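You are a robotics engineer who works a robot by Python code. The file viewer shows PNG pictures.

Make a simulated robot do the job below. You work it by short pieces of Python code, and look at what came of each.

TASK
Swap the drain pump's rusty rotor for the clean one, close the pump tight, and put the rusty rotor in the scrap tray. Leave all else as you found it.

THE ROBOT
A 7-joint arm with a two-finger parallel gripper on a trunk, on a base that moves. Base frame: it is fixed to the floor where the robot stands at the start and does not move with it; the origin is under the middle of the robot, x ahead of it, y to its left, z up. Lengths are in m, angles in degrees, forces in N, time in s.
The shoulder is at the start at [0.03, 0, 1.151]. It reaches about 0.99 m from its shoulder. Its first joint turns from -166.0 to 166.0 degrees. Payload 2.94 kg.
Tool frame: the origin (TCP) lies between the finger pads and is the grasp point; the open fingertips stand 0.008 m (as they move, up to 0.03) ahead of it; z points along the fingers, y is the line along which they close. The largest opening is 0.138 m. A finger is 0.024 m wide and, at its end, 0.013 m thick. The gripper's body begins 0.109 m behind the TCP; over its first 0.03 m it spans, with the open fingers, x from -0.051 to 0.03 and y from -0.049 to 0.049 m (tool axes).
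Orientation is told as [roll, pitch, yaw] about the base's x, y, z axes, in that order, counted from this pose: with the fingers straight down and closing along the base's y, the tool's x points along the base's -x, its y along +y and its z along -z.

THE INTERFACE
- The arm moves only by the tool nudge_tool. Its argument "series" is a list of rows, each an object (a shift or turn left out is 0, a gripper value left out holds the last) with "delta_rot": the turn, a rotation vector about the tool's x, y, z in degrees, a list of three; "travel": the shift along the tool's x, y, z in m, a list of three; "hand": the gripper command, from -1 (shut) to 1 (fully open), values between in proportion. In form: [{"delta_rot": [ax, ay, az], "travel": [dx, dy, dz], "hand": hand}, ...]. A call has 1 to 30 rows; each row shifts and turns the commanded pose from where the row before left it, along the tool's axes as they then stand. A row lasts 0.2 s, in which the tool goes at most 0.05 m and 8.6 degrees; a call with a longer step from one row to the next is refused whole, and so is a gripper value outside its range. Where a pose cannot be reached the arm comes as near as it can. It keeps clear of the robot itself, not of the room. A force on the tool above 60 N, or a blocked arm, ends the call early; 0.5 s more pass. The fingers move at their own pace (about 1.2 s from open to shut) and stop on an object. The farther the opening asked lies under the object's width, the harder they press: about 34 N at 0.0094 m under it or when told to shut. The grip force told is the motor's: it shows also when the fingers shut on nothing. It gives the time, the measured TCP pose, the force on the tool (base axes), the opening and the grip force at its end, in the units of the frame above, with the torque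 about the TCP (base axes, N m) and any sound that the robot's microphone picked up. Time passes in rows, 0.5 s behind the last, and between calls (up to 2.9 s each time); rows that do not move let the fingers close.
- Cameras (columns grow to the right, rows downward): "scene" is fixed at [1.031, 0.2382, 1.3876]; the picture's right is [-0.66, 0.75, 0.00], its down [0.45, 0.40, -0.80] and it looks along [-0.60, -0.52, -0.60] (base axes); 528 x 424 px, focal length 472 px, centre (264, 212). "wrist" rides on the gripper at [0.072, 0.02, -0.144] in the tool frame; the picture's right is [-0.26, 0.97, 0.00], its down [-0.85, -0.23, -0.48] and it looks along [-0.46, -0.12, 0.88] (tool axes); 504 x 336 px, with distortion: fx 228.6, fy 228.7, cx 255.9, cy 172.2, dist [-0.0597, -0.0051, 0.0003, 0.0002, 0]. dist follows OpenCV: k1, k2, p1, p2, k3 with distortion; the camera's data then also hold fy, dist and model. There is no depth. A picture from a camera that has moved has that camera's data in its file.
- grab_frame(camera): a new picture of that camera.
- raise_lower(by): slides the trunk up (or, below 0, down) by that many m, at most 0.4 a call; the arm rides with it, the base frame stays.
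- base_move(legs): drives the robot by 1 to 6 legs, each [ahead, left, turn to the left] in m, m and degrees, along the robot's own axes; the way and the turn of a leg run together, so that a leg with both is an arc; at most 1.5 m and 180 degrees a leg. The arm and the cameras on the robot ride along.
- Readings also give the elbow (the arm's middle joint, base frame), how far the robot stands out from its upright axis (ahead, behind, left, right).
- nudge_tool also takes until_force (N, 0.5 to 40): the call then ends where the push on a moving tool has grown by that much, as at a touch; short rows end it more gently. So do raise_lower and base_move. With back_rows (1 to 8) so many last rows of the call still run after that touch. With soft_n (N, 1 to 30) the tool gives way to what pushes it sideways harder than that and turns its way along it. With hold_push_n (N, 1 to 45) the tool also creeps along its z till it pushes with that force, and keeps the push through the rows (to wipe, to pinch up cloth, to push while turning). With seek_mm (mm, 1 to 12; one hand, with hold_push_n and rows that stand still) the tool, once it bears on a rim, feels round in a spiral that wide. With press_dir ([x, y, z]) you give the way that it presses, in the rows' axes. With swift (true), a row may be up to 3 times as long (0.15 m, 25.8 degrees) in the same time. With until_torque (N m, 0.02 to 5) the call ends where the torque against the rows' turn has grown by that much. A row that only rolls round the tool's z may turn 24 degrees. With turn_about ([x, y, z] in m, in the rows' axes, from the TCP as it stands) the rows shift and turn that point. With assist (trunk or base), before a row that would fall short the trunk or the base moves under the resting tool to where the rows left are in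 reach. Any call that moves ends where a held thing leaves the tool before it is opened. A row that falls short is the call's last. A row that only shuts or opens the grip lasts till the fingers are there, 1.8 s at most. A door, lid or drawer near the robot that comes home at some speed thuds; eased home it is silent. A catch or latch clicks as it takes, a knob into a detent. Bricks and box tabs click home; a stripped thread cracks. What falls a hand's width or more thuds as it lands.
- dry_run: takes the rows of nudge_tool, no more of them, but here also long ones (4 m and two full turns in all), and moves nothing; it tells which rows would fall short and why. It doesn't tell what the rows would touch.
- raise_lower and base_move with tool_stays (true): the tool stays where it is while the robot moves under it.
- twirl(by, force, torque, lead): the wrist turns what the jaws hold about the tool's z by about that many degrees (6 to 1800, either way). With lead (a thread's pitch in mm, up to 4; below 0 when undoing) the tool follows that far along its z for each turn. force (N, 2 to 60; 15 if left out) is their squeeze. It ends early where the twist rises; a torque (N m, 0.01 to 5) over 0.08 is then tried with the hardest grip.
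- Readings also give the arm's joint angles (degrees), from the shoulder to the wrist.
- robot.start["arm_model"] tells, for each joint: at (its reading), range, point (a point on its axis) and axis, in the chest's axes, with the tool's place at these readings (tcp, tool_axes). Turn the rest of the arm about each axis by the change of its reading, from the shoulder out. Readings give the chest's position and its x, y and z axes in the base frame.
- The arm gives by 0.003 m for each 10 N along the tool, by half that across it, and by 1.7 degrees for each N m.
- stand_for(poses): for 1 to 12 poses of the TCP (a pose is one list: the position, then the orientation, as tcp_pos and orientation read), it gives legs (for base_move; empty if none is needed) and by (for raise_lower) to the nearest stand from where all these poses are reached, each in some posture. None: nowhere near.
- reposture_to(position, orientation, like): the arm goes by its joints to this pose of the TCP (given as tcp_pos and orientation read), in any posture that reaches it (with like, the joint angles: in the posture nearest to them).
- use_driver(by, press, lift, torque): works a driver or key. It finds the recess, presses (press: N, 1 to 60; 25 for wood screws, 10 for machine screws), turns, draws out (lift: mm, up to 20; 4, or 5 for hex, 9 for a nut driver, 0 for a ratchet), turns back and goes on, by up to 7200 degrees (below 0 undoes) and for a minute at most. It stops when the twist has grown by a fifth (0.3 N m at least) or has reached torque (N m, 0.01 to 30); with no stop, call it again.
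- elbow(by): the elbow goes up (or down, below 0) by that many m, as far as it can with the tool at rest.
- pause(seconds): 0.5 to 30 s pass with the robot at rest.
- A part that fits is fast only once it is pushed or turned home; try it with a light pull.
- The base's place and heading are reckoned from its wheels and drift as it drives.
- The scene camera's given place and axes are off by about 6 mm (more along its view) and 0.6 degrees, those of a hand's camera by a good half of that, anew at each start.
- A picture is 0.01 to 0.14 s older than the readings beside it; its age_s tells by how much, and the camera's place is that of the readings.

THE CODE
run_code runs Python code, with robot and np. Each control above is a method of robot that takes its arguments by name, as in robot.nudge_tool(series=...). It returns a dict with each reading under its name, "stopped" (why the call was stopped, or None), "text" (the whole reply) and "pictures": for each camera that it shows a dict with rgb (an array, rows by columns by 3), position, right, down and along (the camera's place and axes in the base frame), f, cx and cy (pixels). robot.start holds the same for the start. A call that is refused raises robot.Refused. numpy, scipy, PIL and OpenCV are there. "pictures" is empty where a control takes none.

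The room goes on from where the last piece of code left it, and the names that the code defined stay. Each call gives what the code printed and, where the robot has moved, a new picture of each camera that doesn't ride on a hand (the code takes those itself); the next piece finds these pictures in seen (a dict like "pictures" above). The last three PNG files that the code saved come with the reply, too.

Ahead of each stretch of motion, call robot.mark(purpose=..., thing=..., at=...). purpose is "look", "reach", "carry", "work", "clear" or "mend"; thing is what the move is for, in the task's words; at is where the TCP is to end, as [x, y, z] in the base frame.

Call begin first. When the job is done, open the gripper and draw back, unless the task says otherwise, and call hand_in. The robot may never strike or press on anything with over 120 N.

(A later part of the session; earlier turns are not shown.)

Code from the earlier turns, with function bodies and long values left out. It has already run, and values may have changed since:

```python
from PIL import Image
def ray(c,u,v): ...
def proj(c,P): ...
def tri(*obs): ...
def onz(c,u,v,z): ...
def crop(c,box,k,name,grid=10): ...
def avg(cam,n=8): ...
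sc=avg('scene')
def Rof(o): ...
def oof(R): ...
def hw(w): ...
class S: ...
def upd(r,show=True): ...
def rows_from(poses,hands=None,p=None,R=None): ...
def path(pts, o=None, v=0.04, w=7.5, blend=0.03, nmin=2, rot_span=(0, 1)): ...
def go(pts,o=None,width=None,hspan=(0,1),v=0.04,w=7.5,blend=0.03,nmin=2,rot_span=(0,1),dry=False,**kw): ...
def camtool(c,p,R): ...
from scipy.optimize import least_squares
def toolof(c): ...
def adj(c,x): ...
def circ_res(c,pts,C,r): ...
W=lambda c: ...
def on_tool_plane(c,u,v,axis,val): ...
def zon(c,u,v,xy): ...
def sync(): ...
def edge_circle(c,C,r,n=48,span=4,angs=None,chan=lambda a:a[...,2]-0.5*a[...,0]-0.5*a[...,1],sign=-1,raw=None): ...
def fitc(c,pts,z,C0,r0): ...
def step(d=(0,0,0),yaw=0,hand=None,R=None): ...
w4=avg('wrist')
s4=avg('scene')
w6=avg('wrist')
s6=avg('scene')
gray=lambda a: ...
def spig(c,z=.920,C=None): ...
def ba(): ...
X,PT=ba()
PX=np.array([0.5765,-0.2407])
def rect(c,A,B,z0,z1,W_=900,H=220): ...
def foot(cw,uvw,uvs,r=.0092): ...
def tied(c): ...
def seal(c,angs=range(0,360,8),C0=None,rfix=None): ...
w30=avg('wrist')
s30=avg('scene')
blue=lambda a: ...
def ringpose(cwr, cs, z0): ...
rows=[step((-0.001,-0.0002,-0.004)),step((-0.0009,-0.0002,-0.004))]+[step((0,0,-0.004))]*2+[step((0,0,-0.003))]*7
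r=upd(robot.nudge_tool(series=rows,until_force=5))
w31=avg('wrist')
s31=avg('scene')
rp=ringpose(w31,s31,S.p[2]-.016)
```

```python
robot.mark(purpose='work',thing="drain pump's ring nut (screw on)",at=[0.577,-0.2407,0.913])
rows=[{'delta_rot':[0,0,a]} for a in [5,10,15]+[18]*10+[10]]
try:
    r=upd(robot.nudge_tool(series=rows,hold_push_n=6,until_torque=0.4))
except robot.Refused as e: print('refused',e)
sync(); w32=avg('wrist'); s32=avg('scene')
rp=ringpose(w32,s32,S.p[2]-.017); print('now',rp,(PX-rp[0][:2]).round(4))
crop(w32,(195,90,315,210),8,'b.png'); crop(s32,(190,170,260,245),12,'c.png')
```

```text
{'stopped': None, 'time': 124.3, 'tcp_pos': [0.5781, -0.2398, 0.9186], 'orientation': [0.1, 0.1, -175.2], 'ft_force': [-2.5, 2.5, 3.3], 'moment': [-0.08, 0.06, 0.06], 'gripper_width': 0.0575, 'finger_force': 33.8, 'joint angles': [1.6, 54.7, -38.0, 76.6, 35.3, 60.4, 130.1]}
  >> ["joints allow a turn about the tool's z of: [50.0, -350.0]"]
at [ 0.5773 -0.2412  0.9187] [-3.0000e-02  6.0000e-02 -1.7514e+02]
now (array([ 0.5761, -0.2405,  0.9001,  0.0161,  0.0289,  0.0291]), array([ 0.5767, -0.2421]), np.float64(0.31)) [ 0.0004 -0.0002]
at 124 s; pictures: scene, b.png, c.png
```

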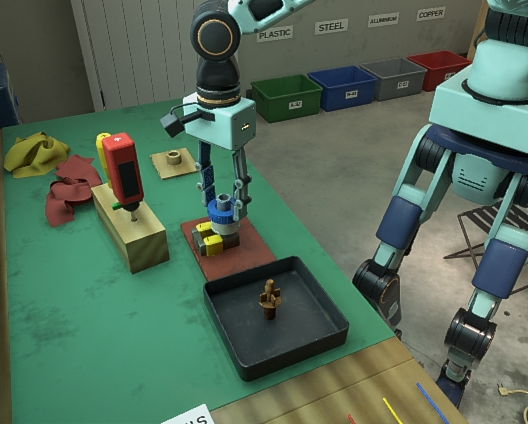

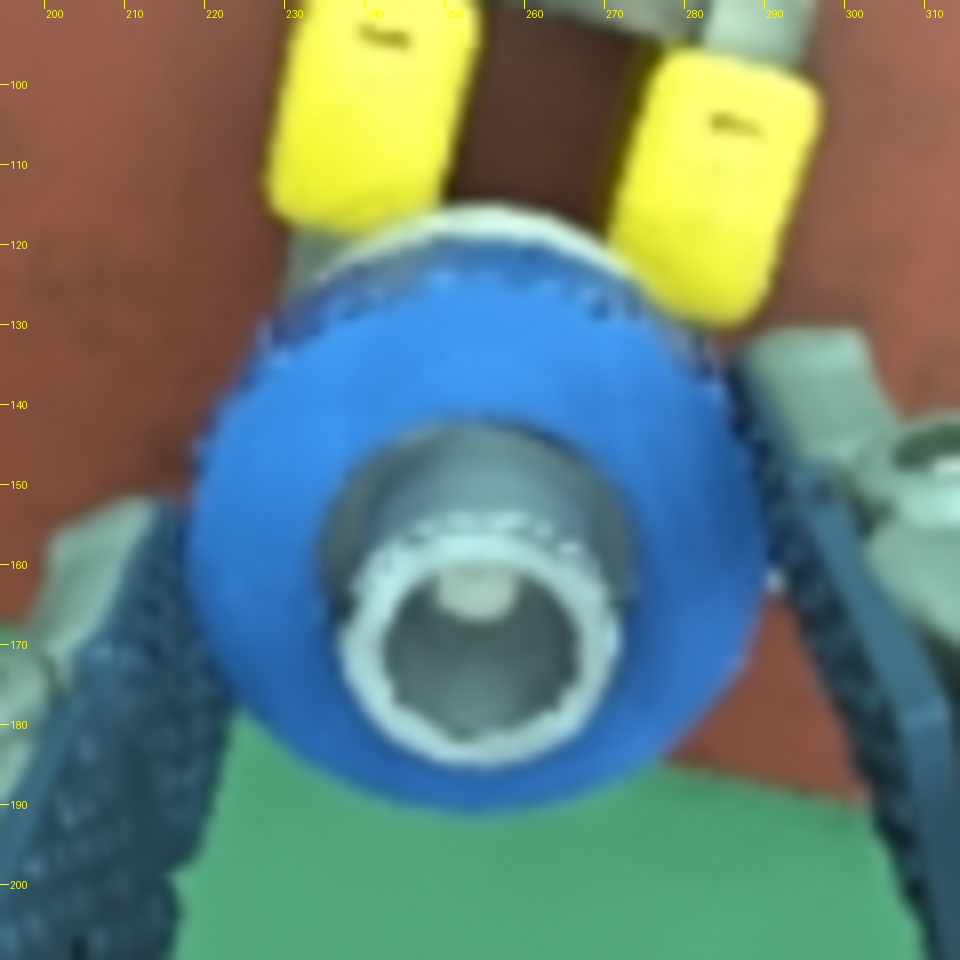

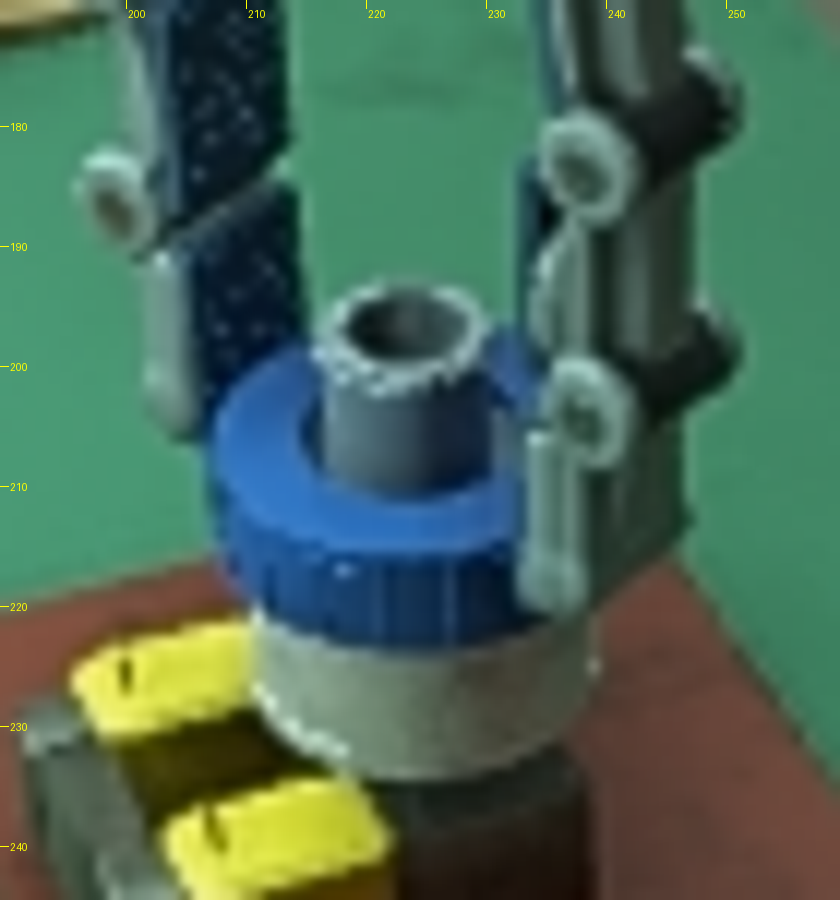

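```python
robot.mark(purpose='work',thing="drain pump's ring nut (screw tight)",at=[0.577,-0.2407,0.913])
r=upd(robot.twirl(by=720,force=20,torque=1.0,lead=3.2))
sync(); w33=avg('wrist'); s33=avg('scene')
rp=ringpose(w33,s33,.896); print('now',rp,(PX-rp[0][:2]).round(4))
crop(w33,(185,90,325,220),7,'b.png')
a=crop(sc,(200,185,250,240),12,'a.png',grid=5); b=crop(s33,(200,185,250,240),12,'a.png',grid=5); Image.fromarray(np.hstack([a,b])).save('a.png')
```

```text
{'stopped': 'the twist at the wrist rose to the torque asked for', 'time': 174.8, 'tcp_pos': [0.577, -0.2401, 0.9132], 'orientation': [0.1, -0.1, -103.3], 'ft_force': [0.1, 0.8, -0.4], 'moment': [-0.01, 0.01, 0.0], 'gripper_width': 0.0714, 'finger_force': 0.1, 'joint angles': [10.9, 50.6, -21.0, 77.1, 19.4, 55.7, 67.5]}
  >> ['mean force: [-0.07, 0.22, -0.02]', 'fingers rolled: 519.0', 'strokes: 6', 'stopped: the twist at the wrist rose to the torque asked for']
at [ 0.5779 -0.2405  0.9142] [ 8.0000e-02 -2.1000e-01 -1.0327e+02]
now (array([ 0.5762, -0.2398,  0.8955,  0.0163,  0.0289,  0.0283]), array([ 0.5784, -0.2415]), np.float64(0.56)) [ 0.0003 -0.0009]
at 175 s; pictures: scene, b.png, a.png
```

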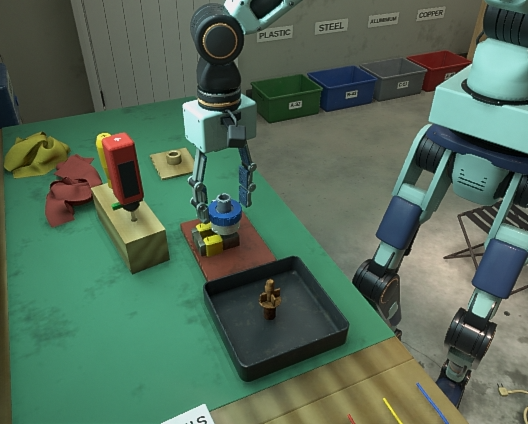

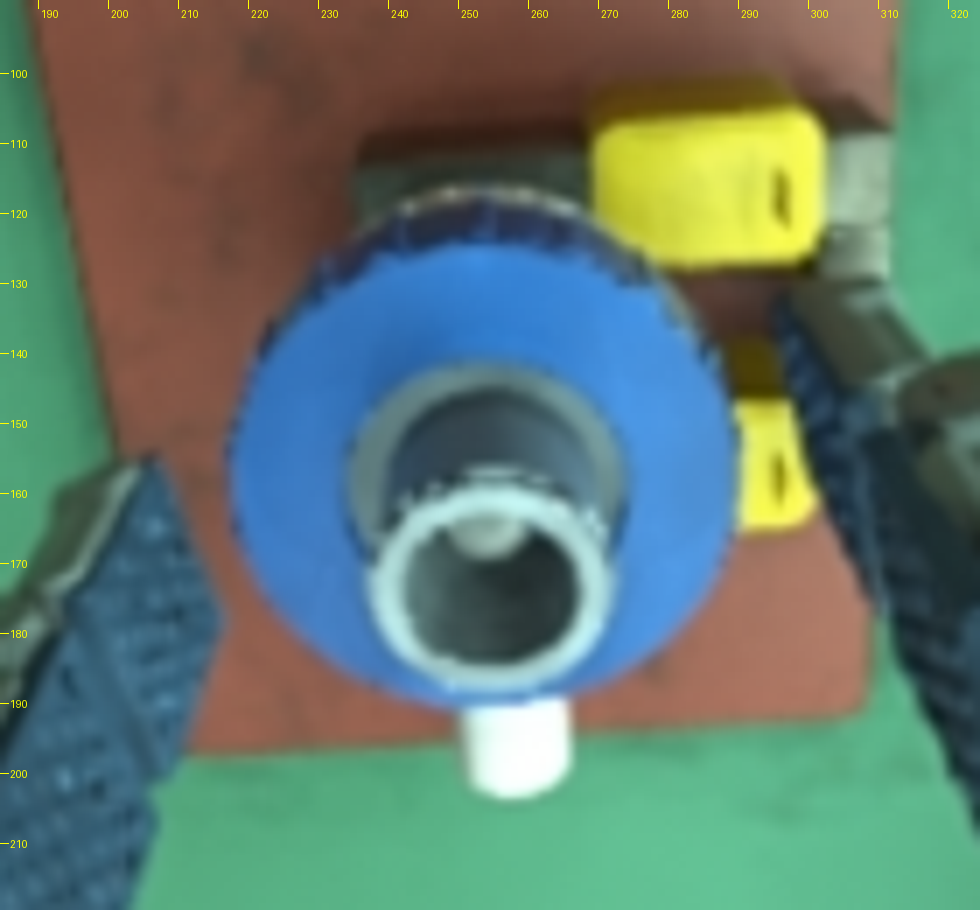

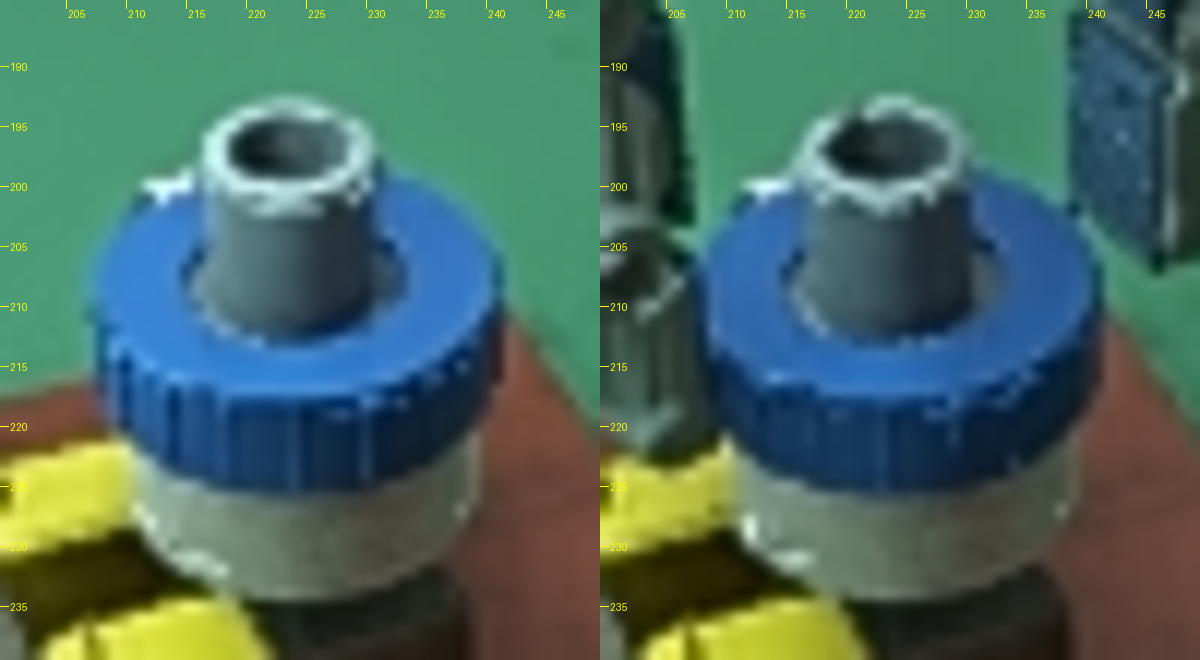

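```python
robot.mark(purpose='clear',thing="drain pump",at=[0.50,-0.21,1.05])
r=go([[S.p[0],S.p[1],1.02],[0.50,-0.21,1.05]],None,width=0.138,hspan=(0.1,0.9),v=0.035,blend=0.06)
s34=avg('scene')
Image.fromarray(np.hstack([sc['rgb'][90:400,0:370],s34['rgb'][90:400,0:370]])).resize((1850,775),Image.LANCZOS).save('a.png')
a=crop(sc,(200,185,250,240),12,'b.png',grid=5); b=crop(s34,(200,185,250,240),12,'b.png',grid=5); Image.fromarray(np.hstack([a,b])).save('b.png')
```

```text
{'stopped': None, 'time': 176.8, 'tcp_pos': [0.498, -0.2114, 1.0483], 'orientation': [0.3, -0.3, -103.3], 'ft_force': [-0.3, -0.1, -0.1], 'moment': [0.0, 0.0, -0.01], 'gripper_width': 0.138, 'finger_force': 0.1, 'joint angles': [5.3, 28.2, -25.5, 92.7, 13.1, 61.8, 69.0]}
  >> ["joints allow a turn about the tool's z of: [140.0, -290.0]"]
at 177 s; pictures: scene, a.png, b.png
```

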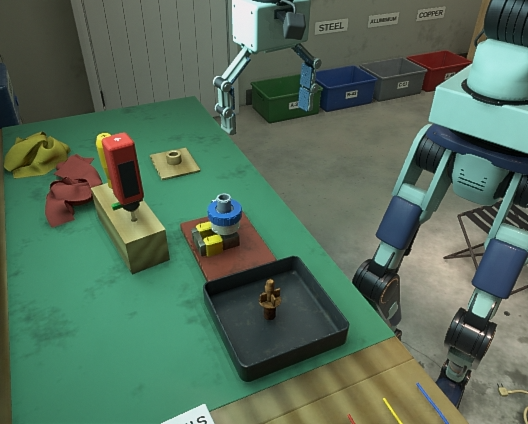

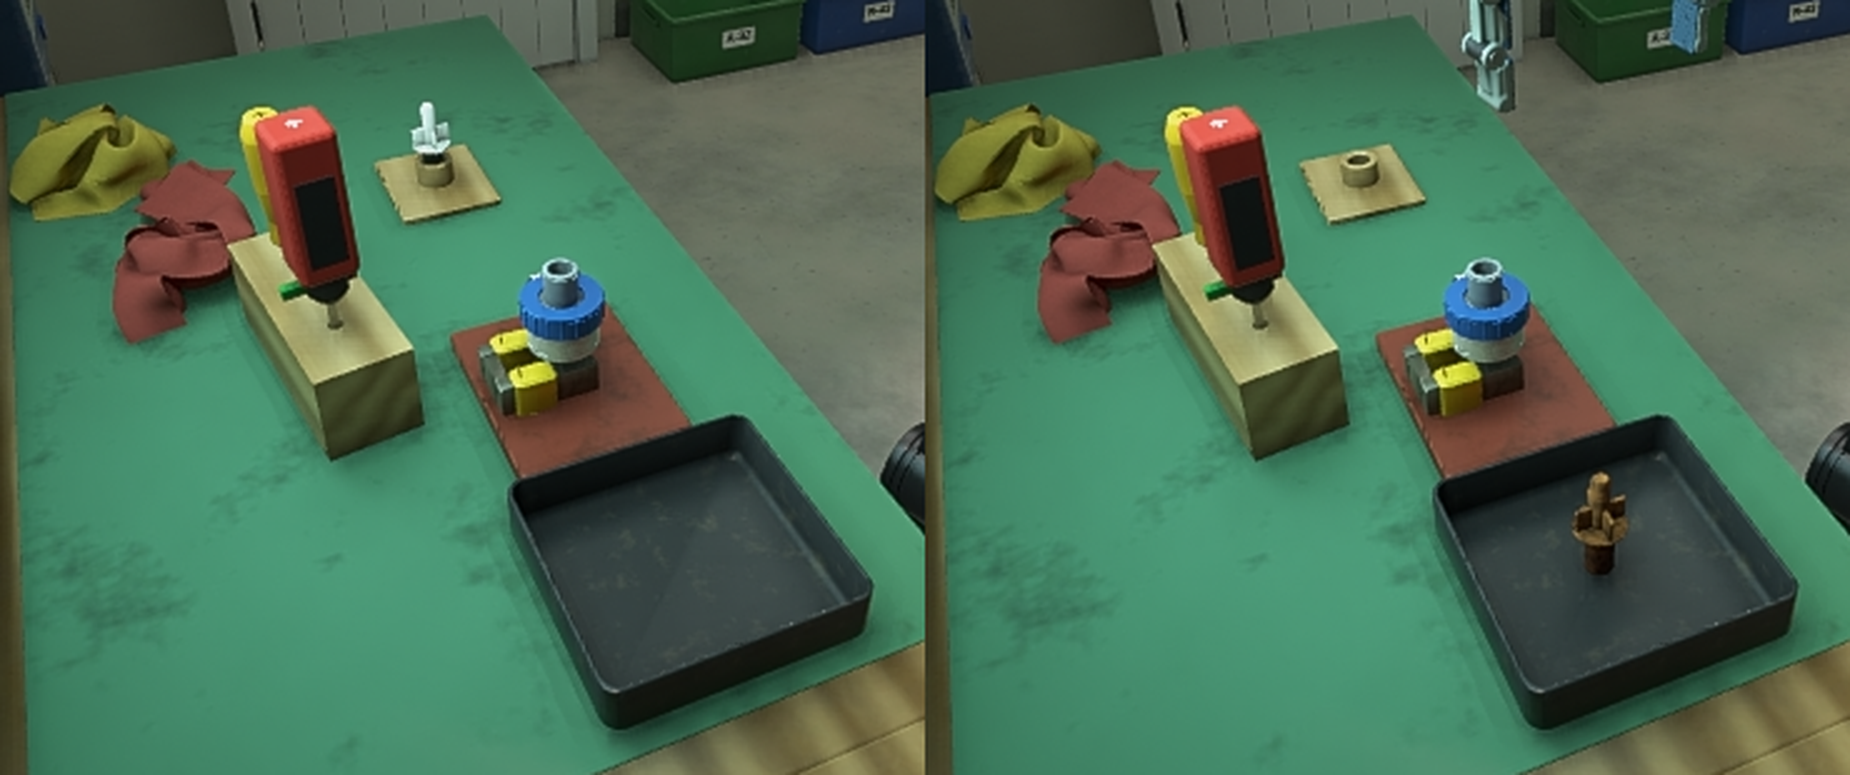

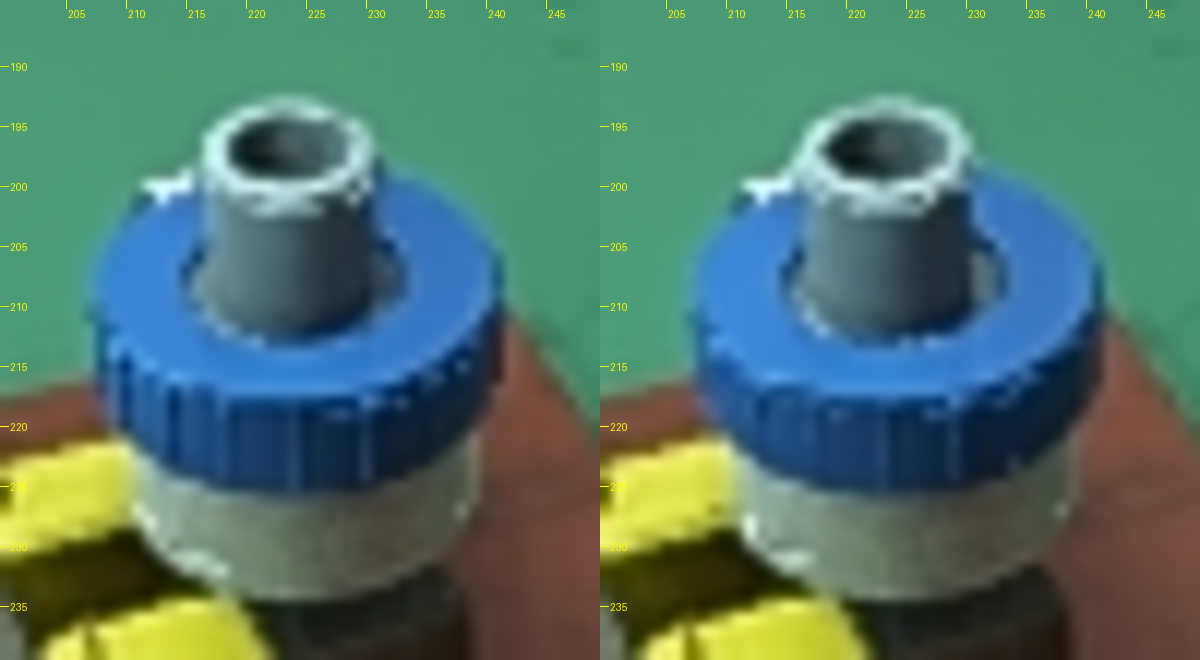

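Request:
hand_in()

```text
Handed in.
```

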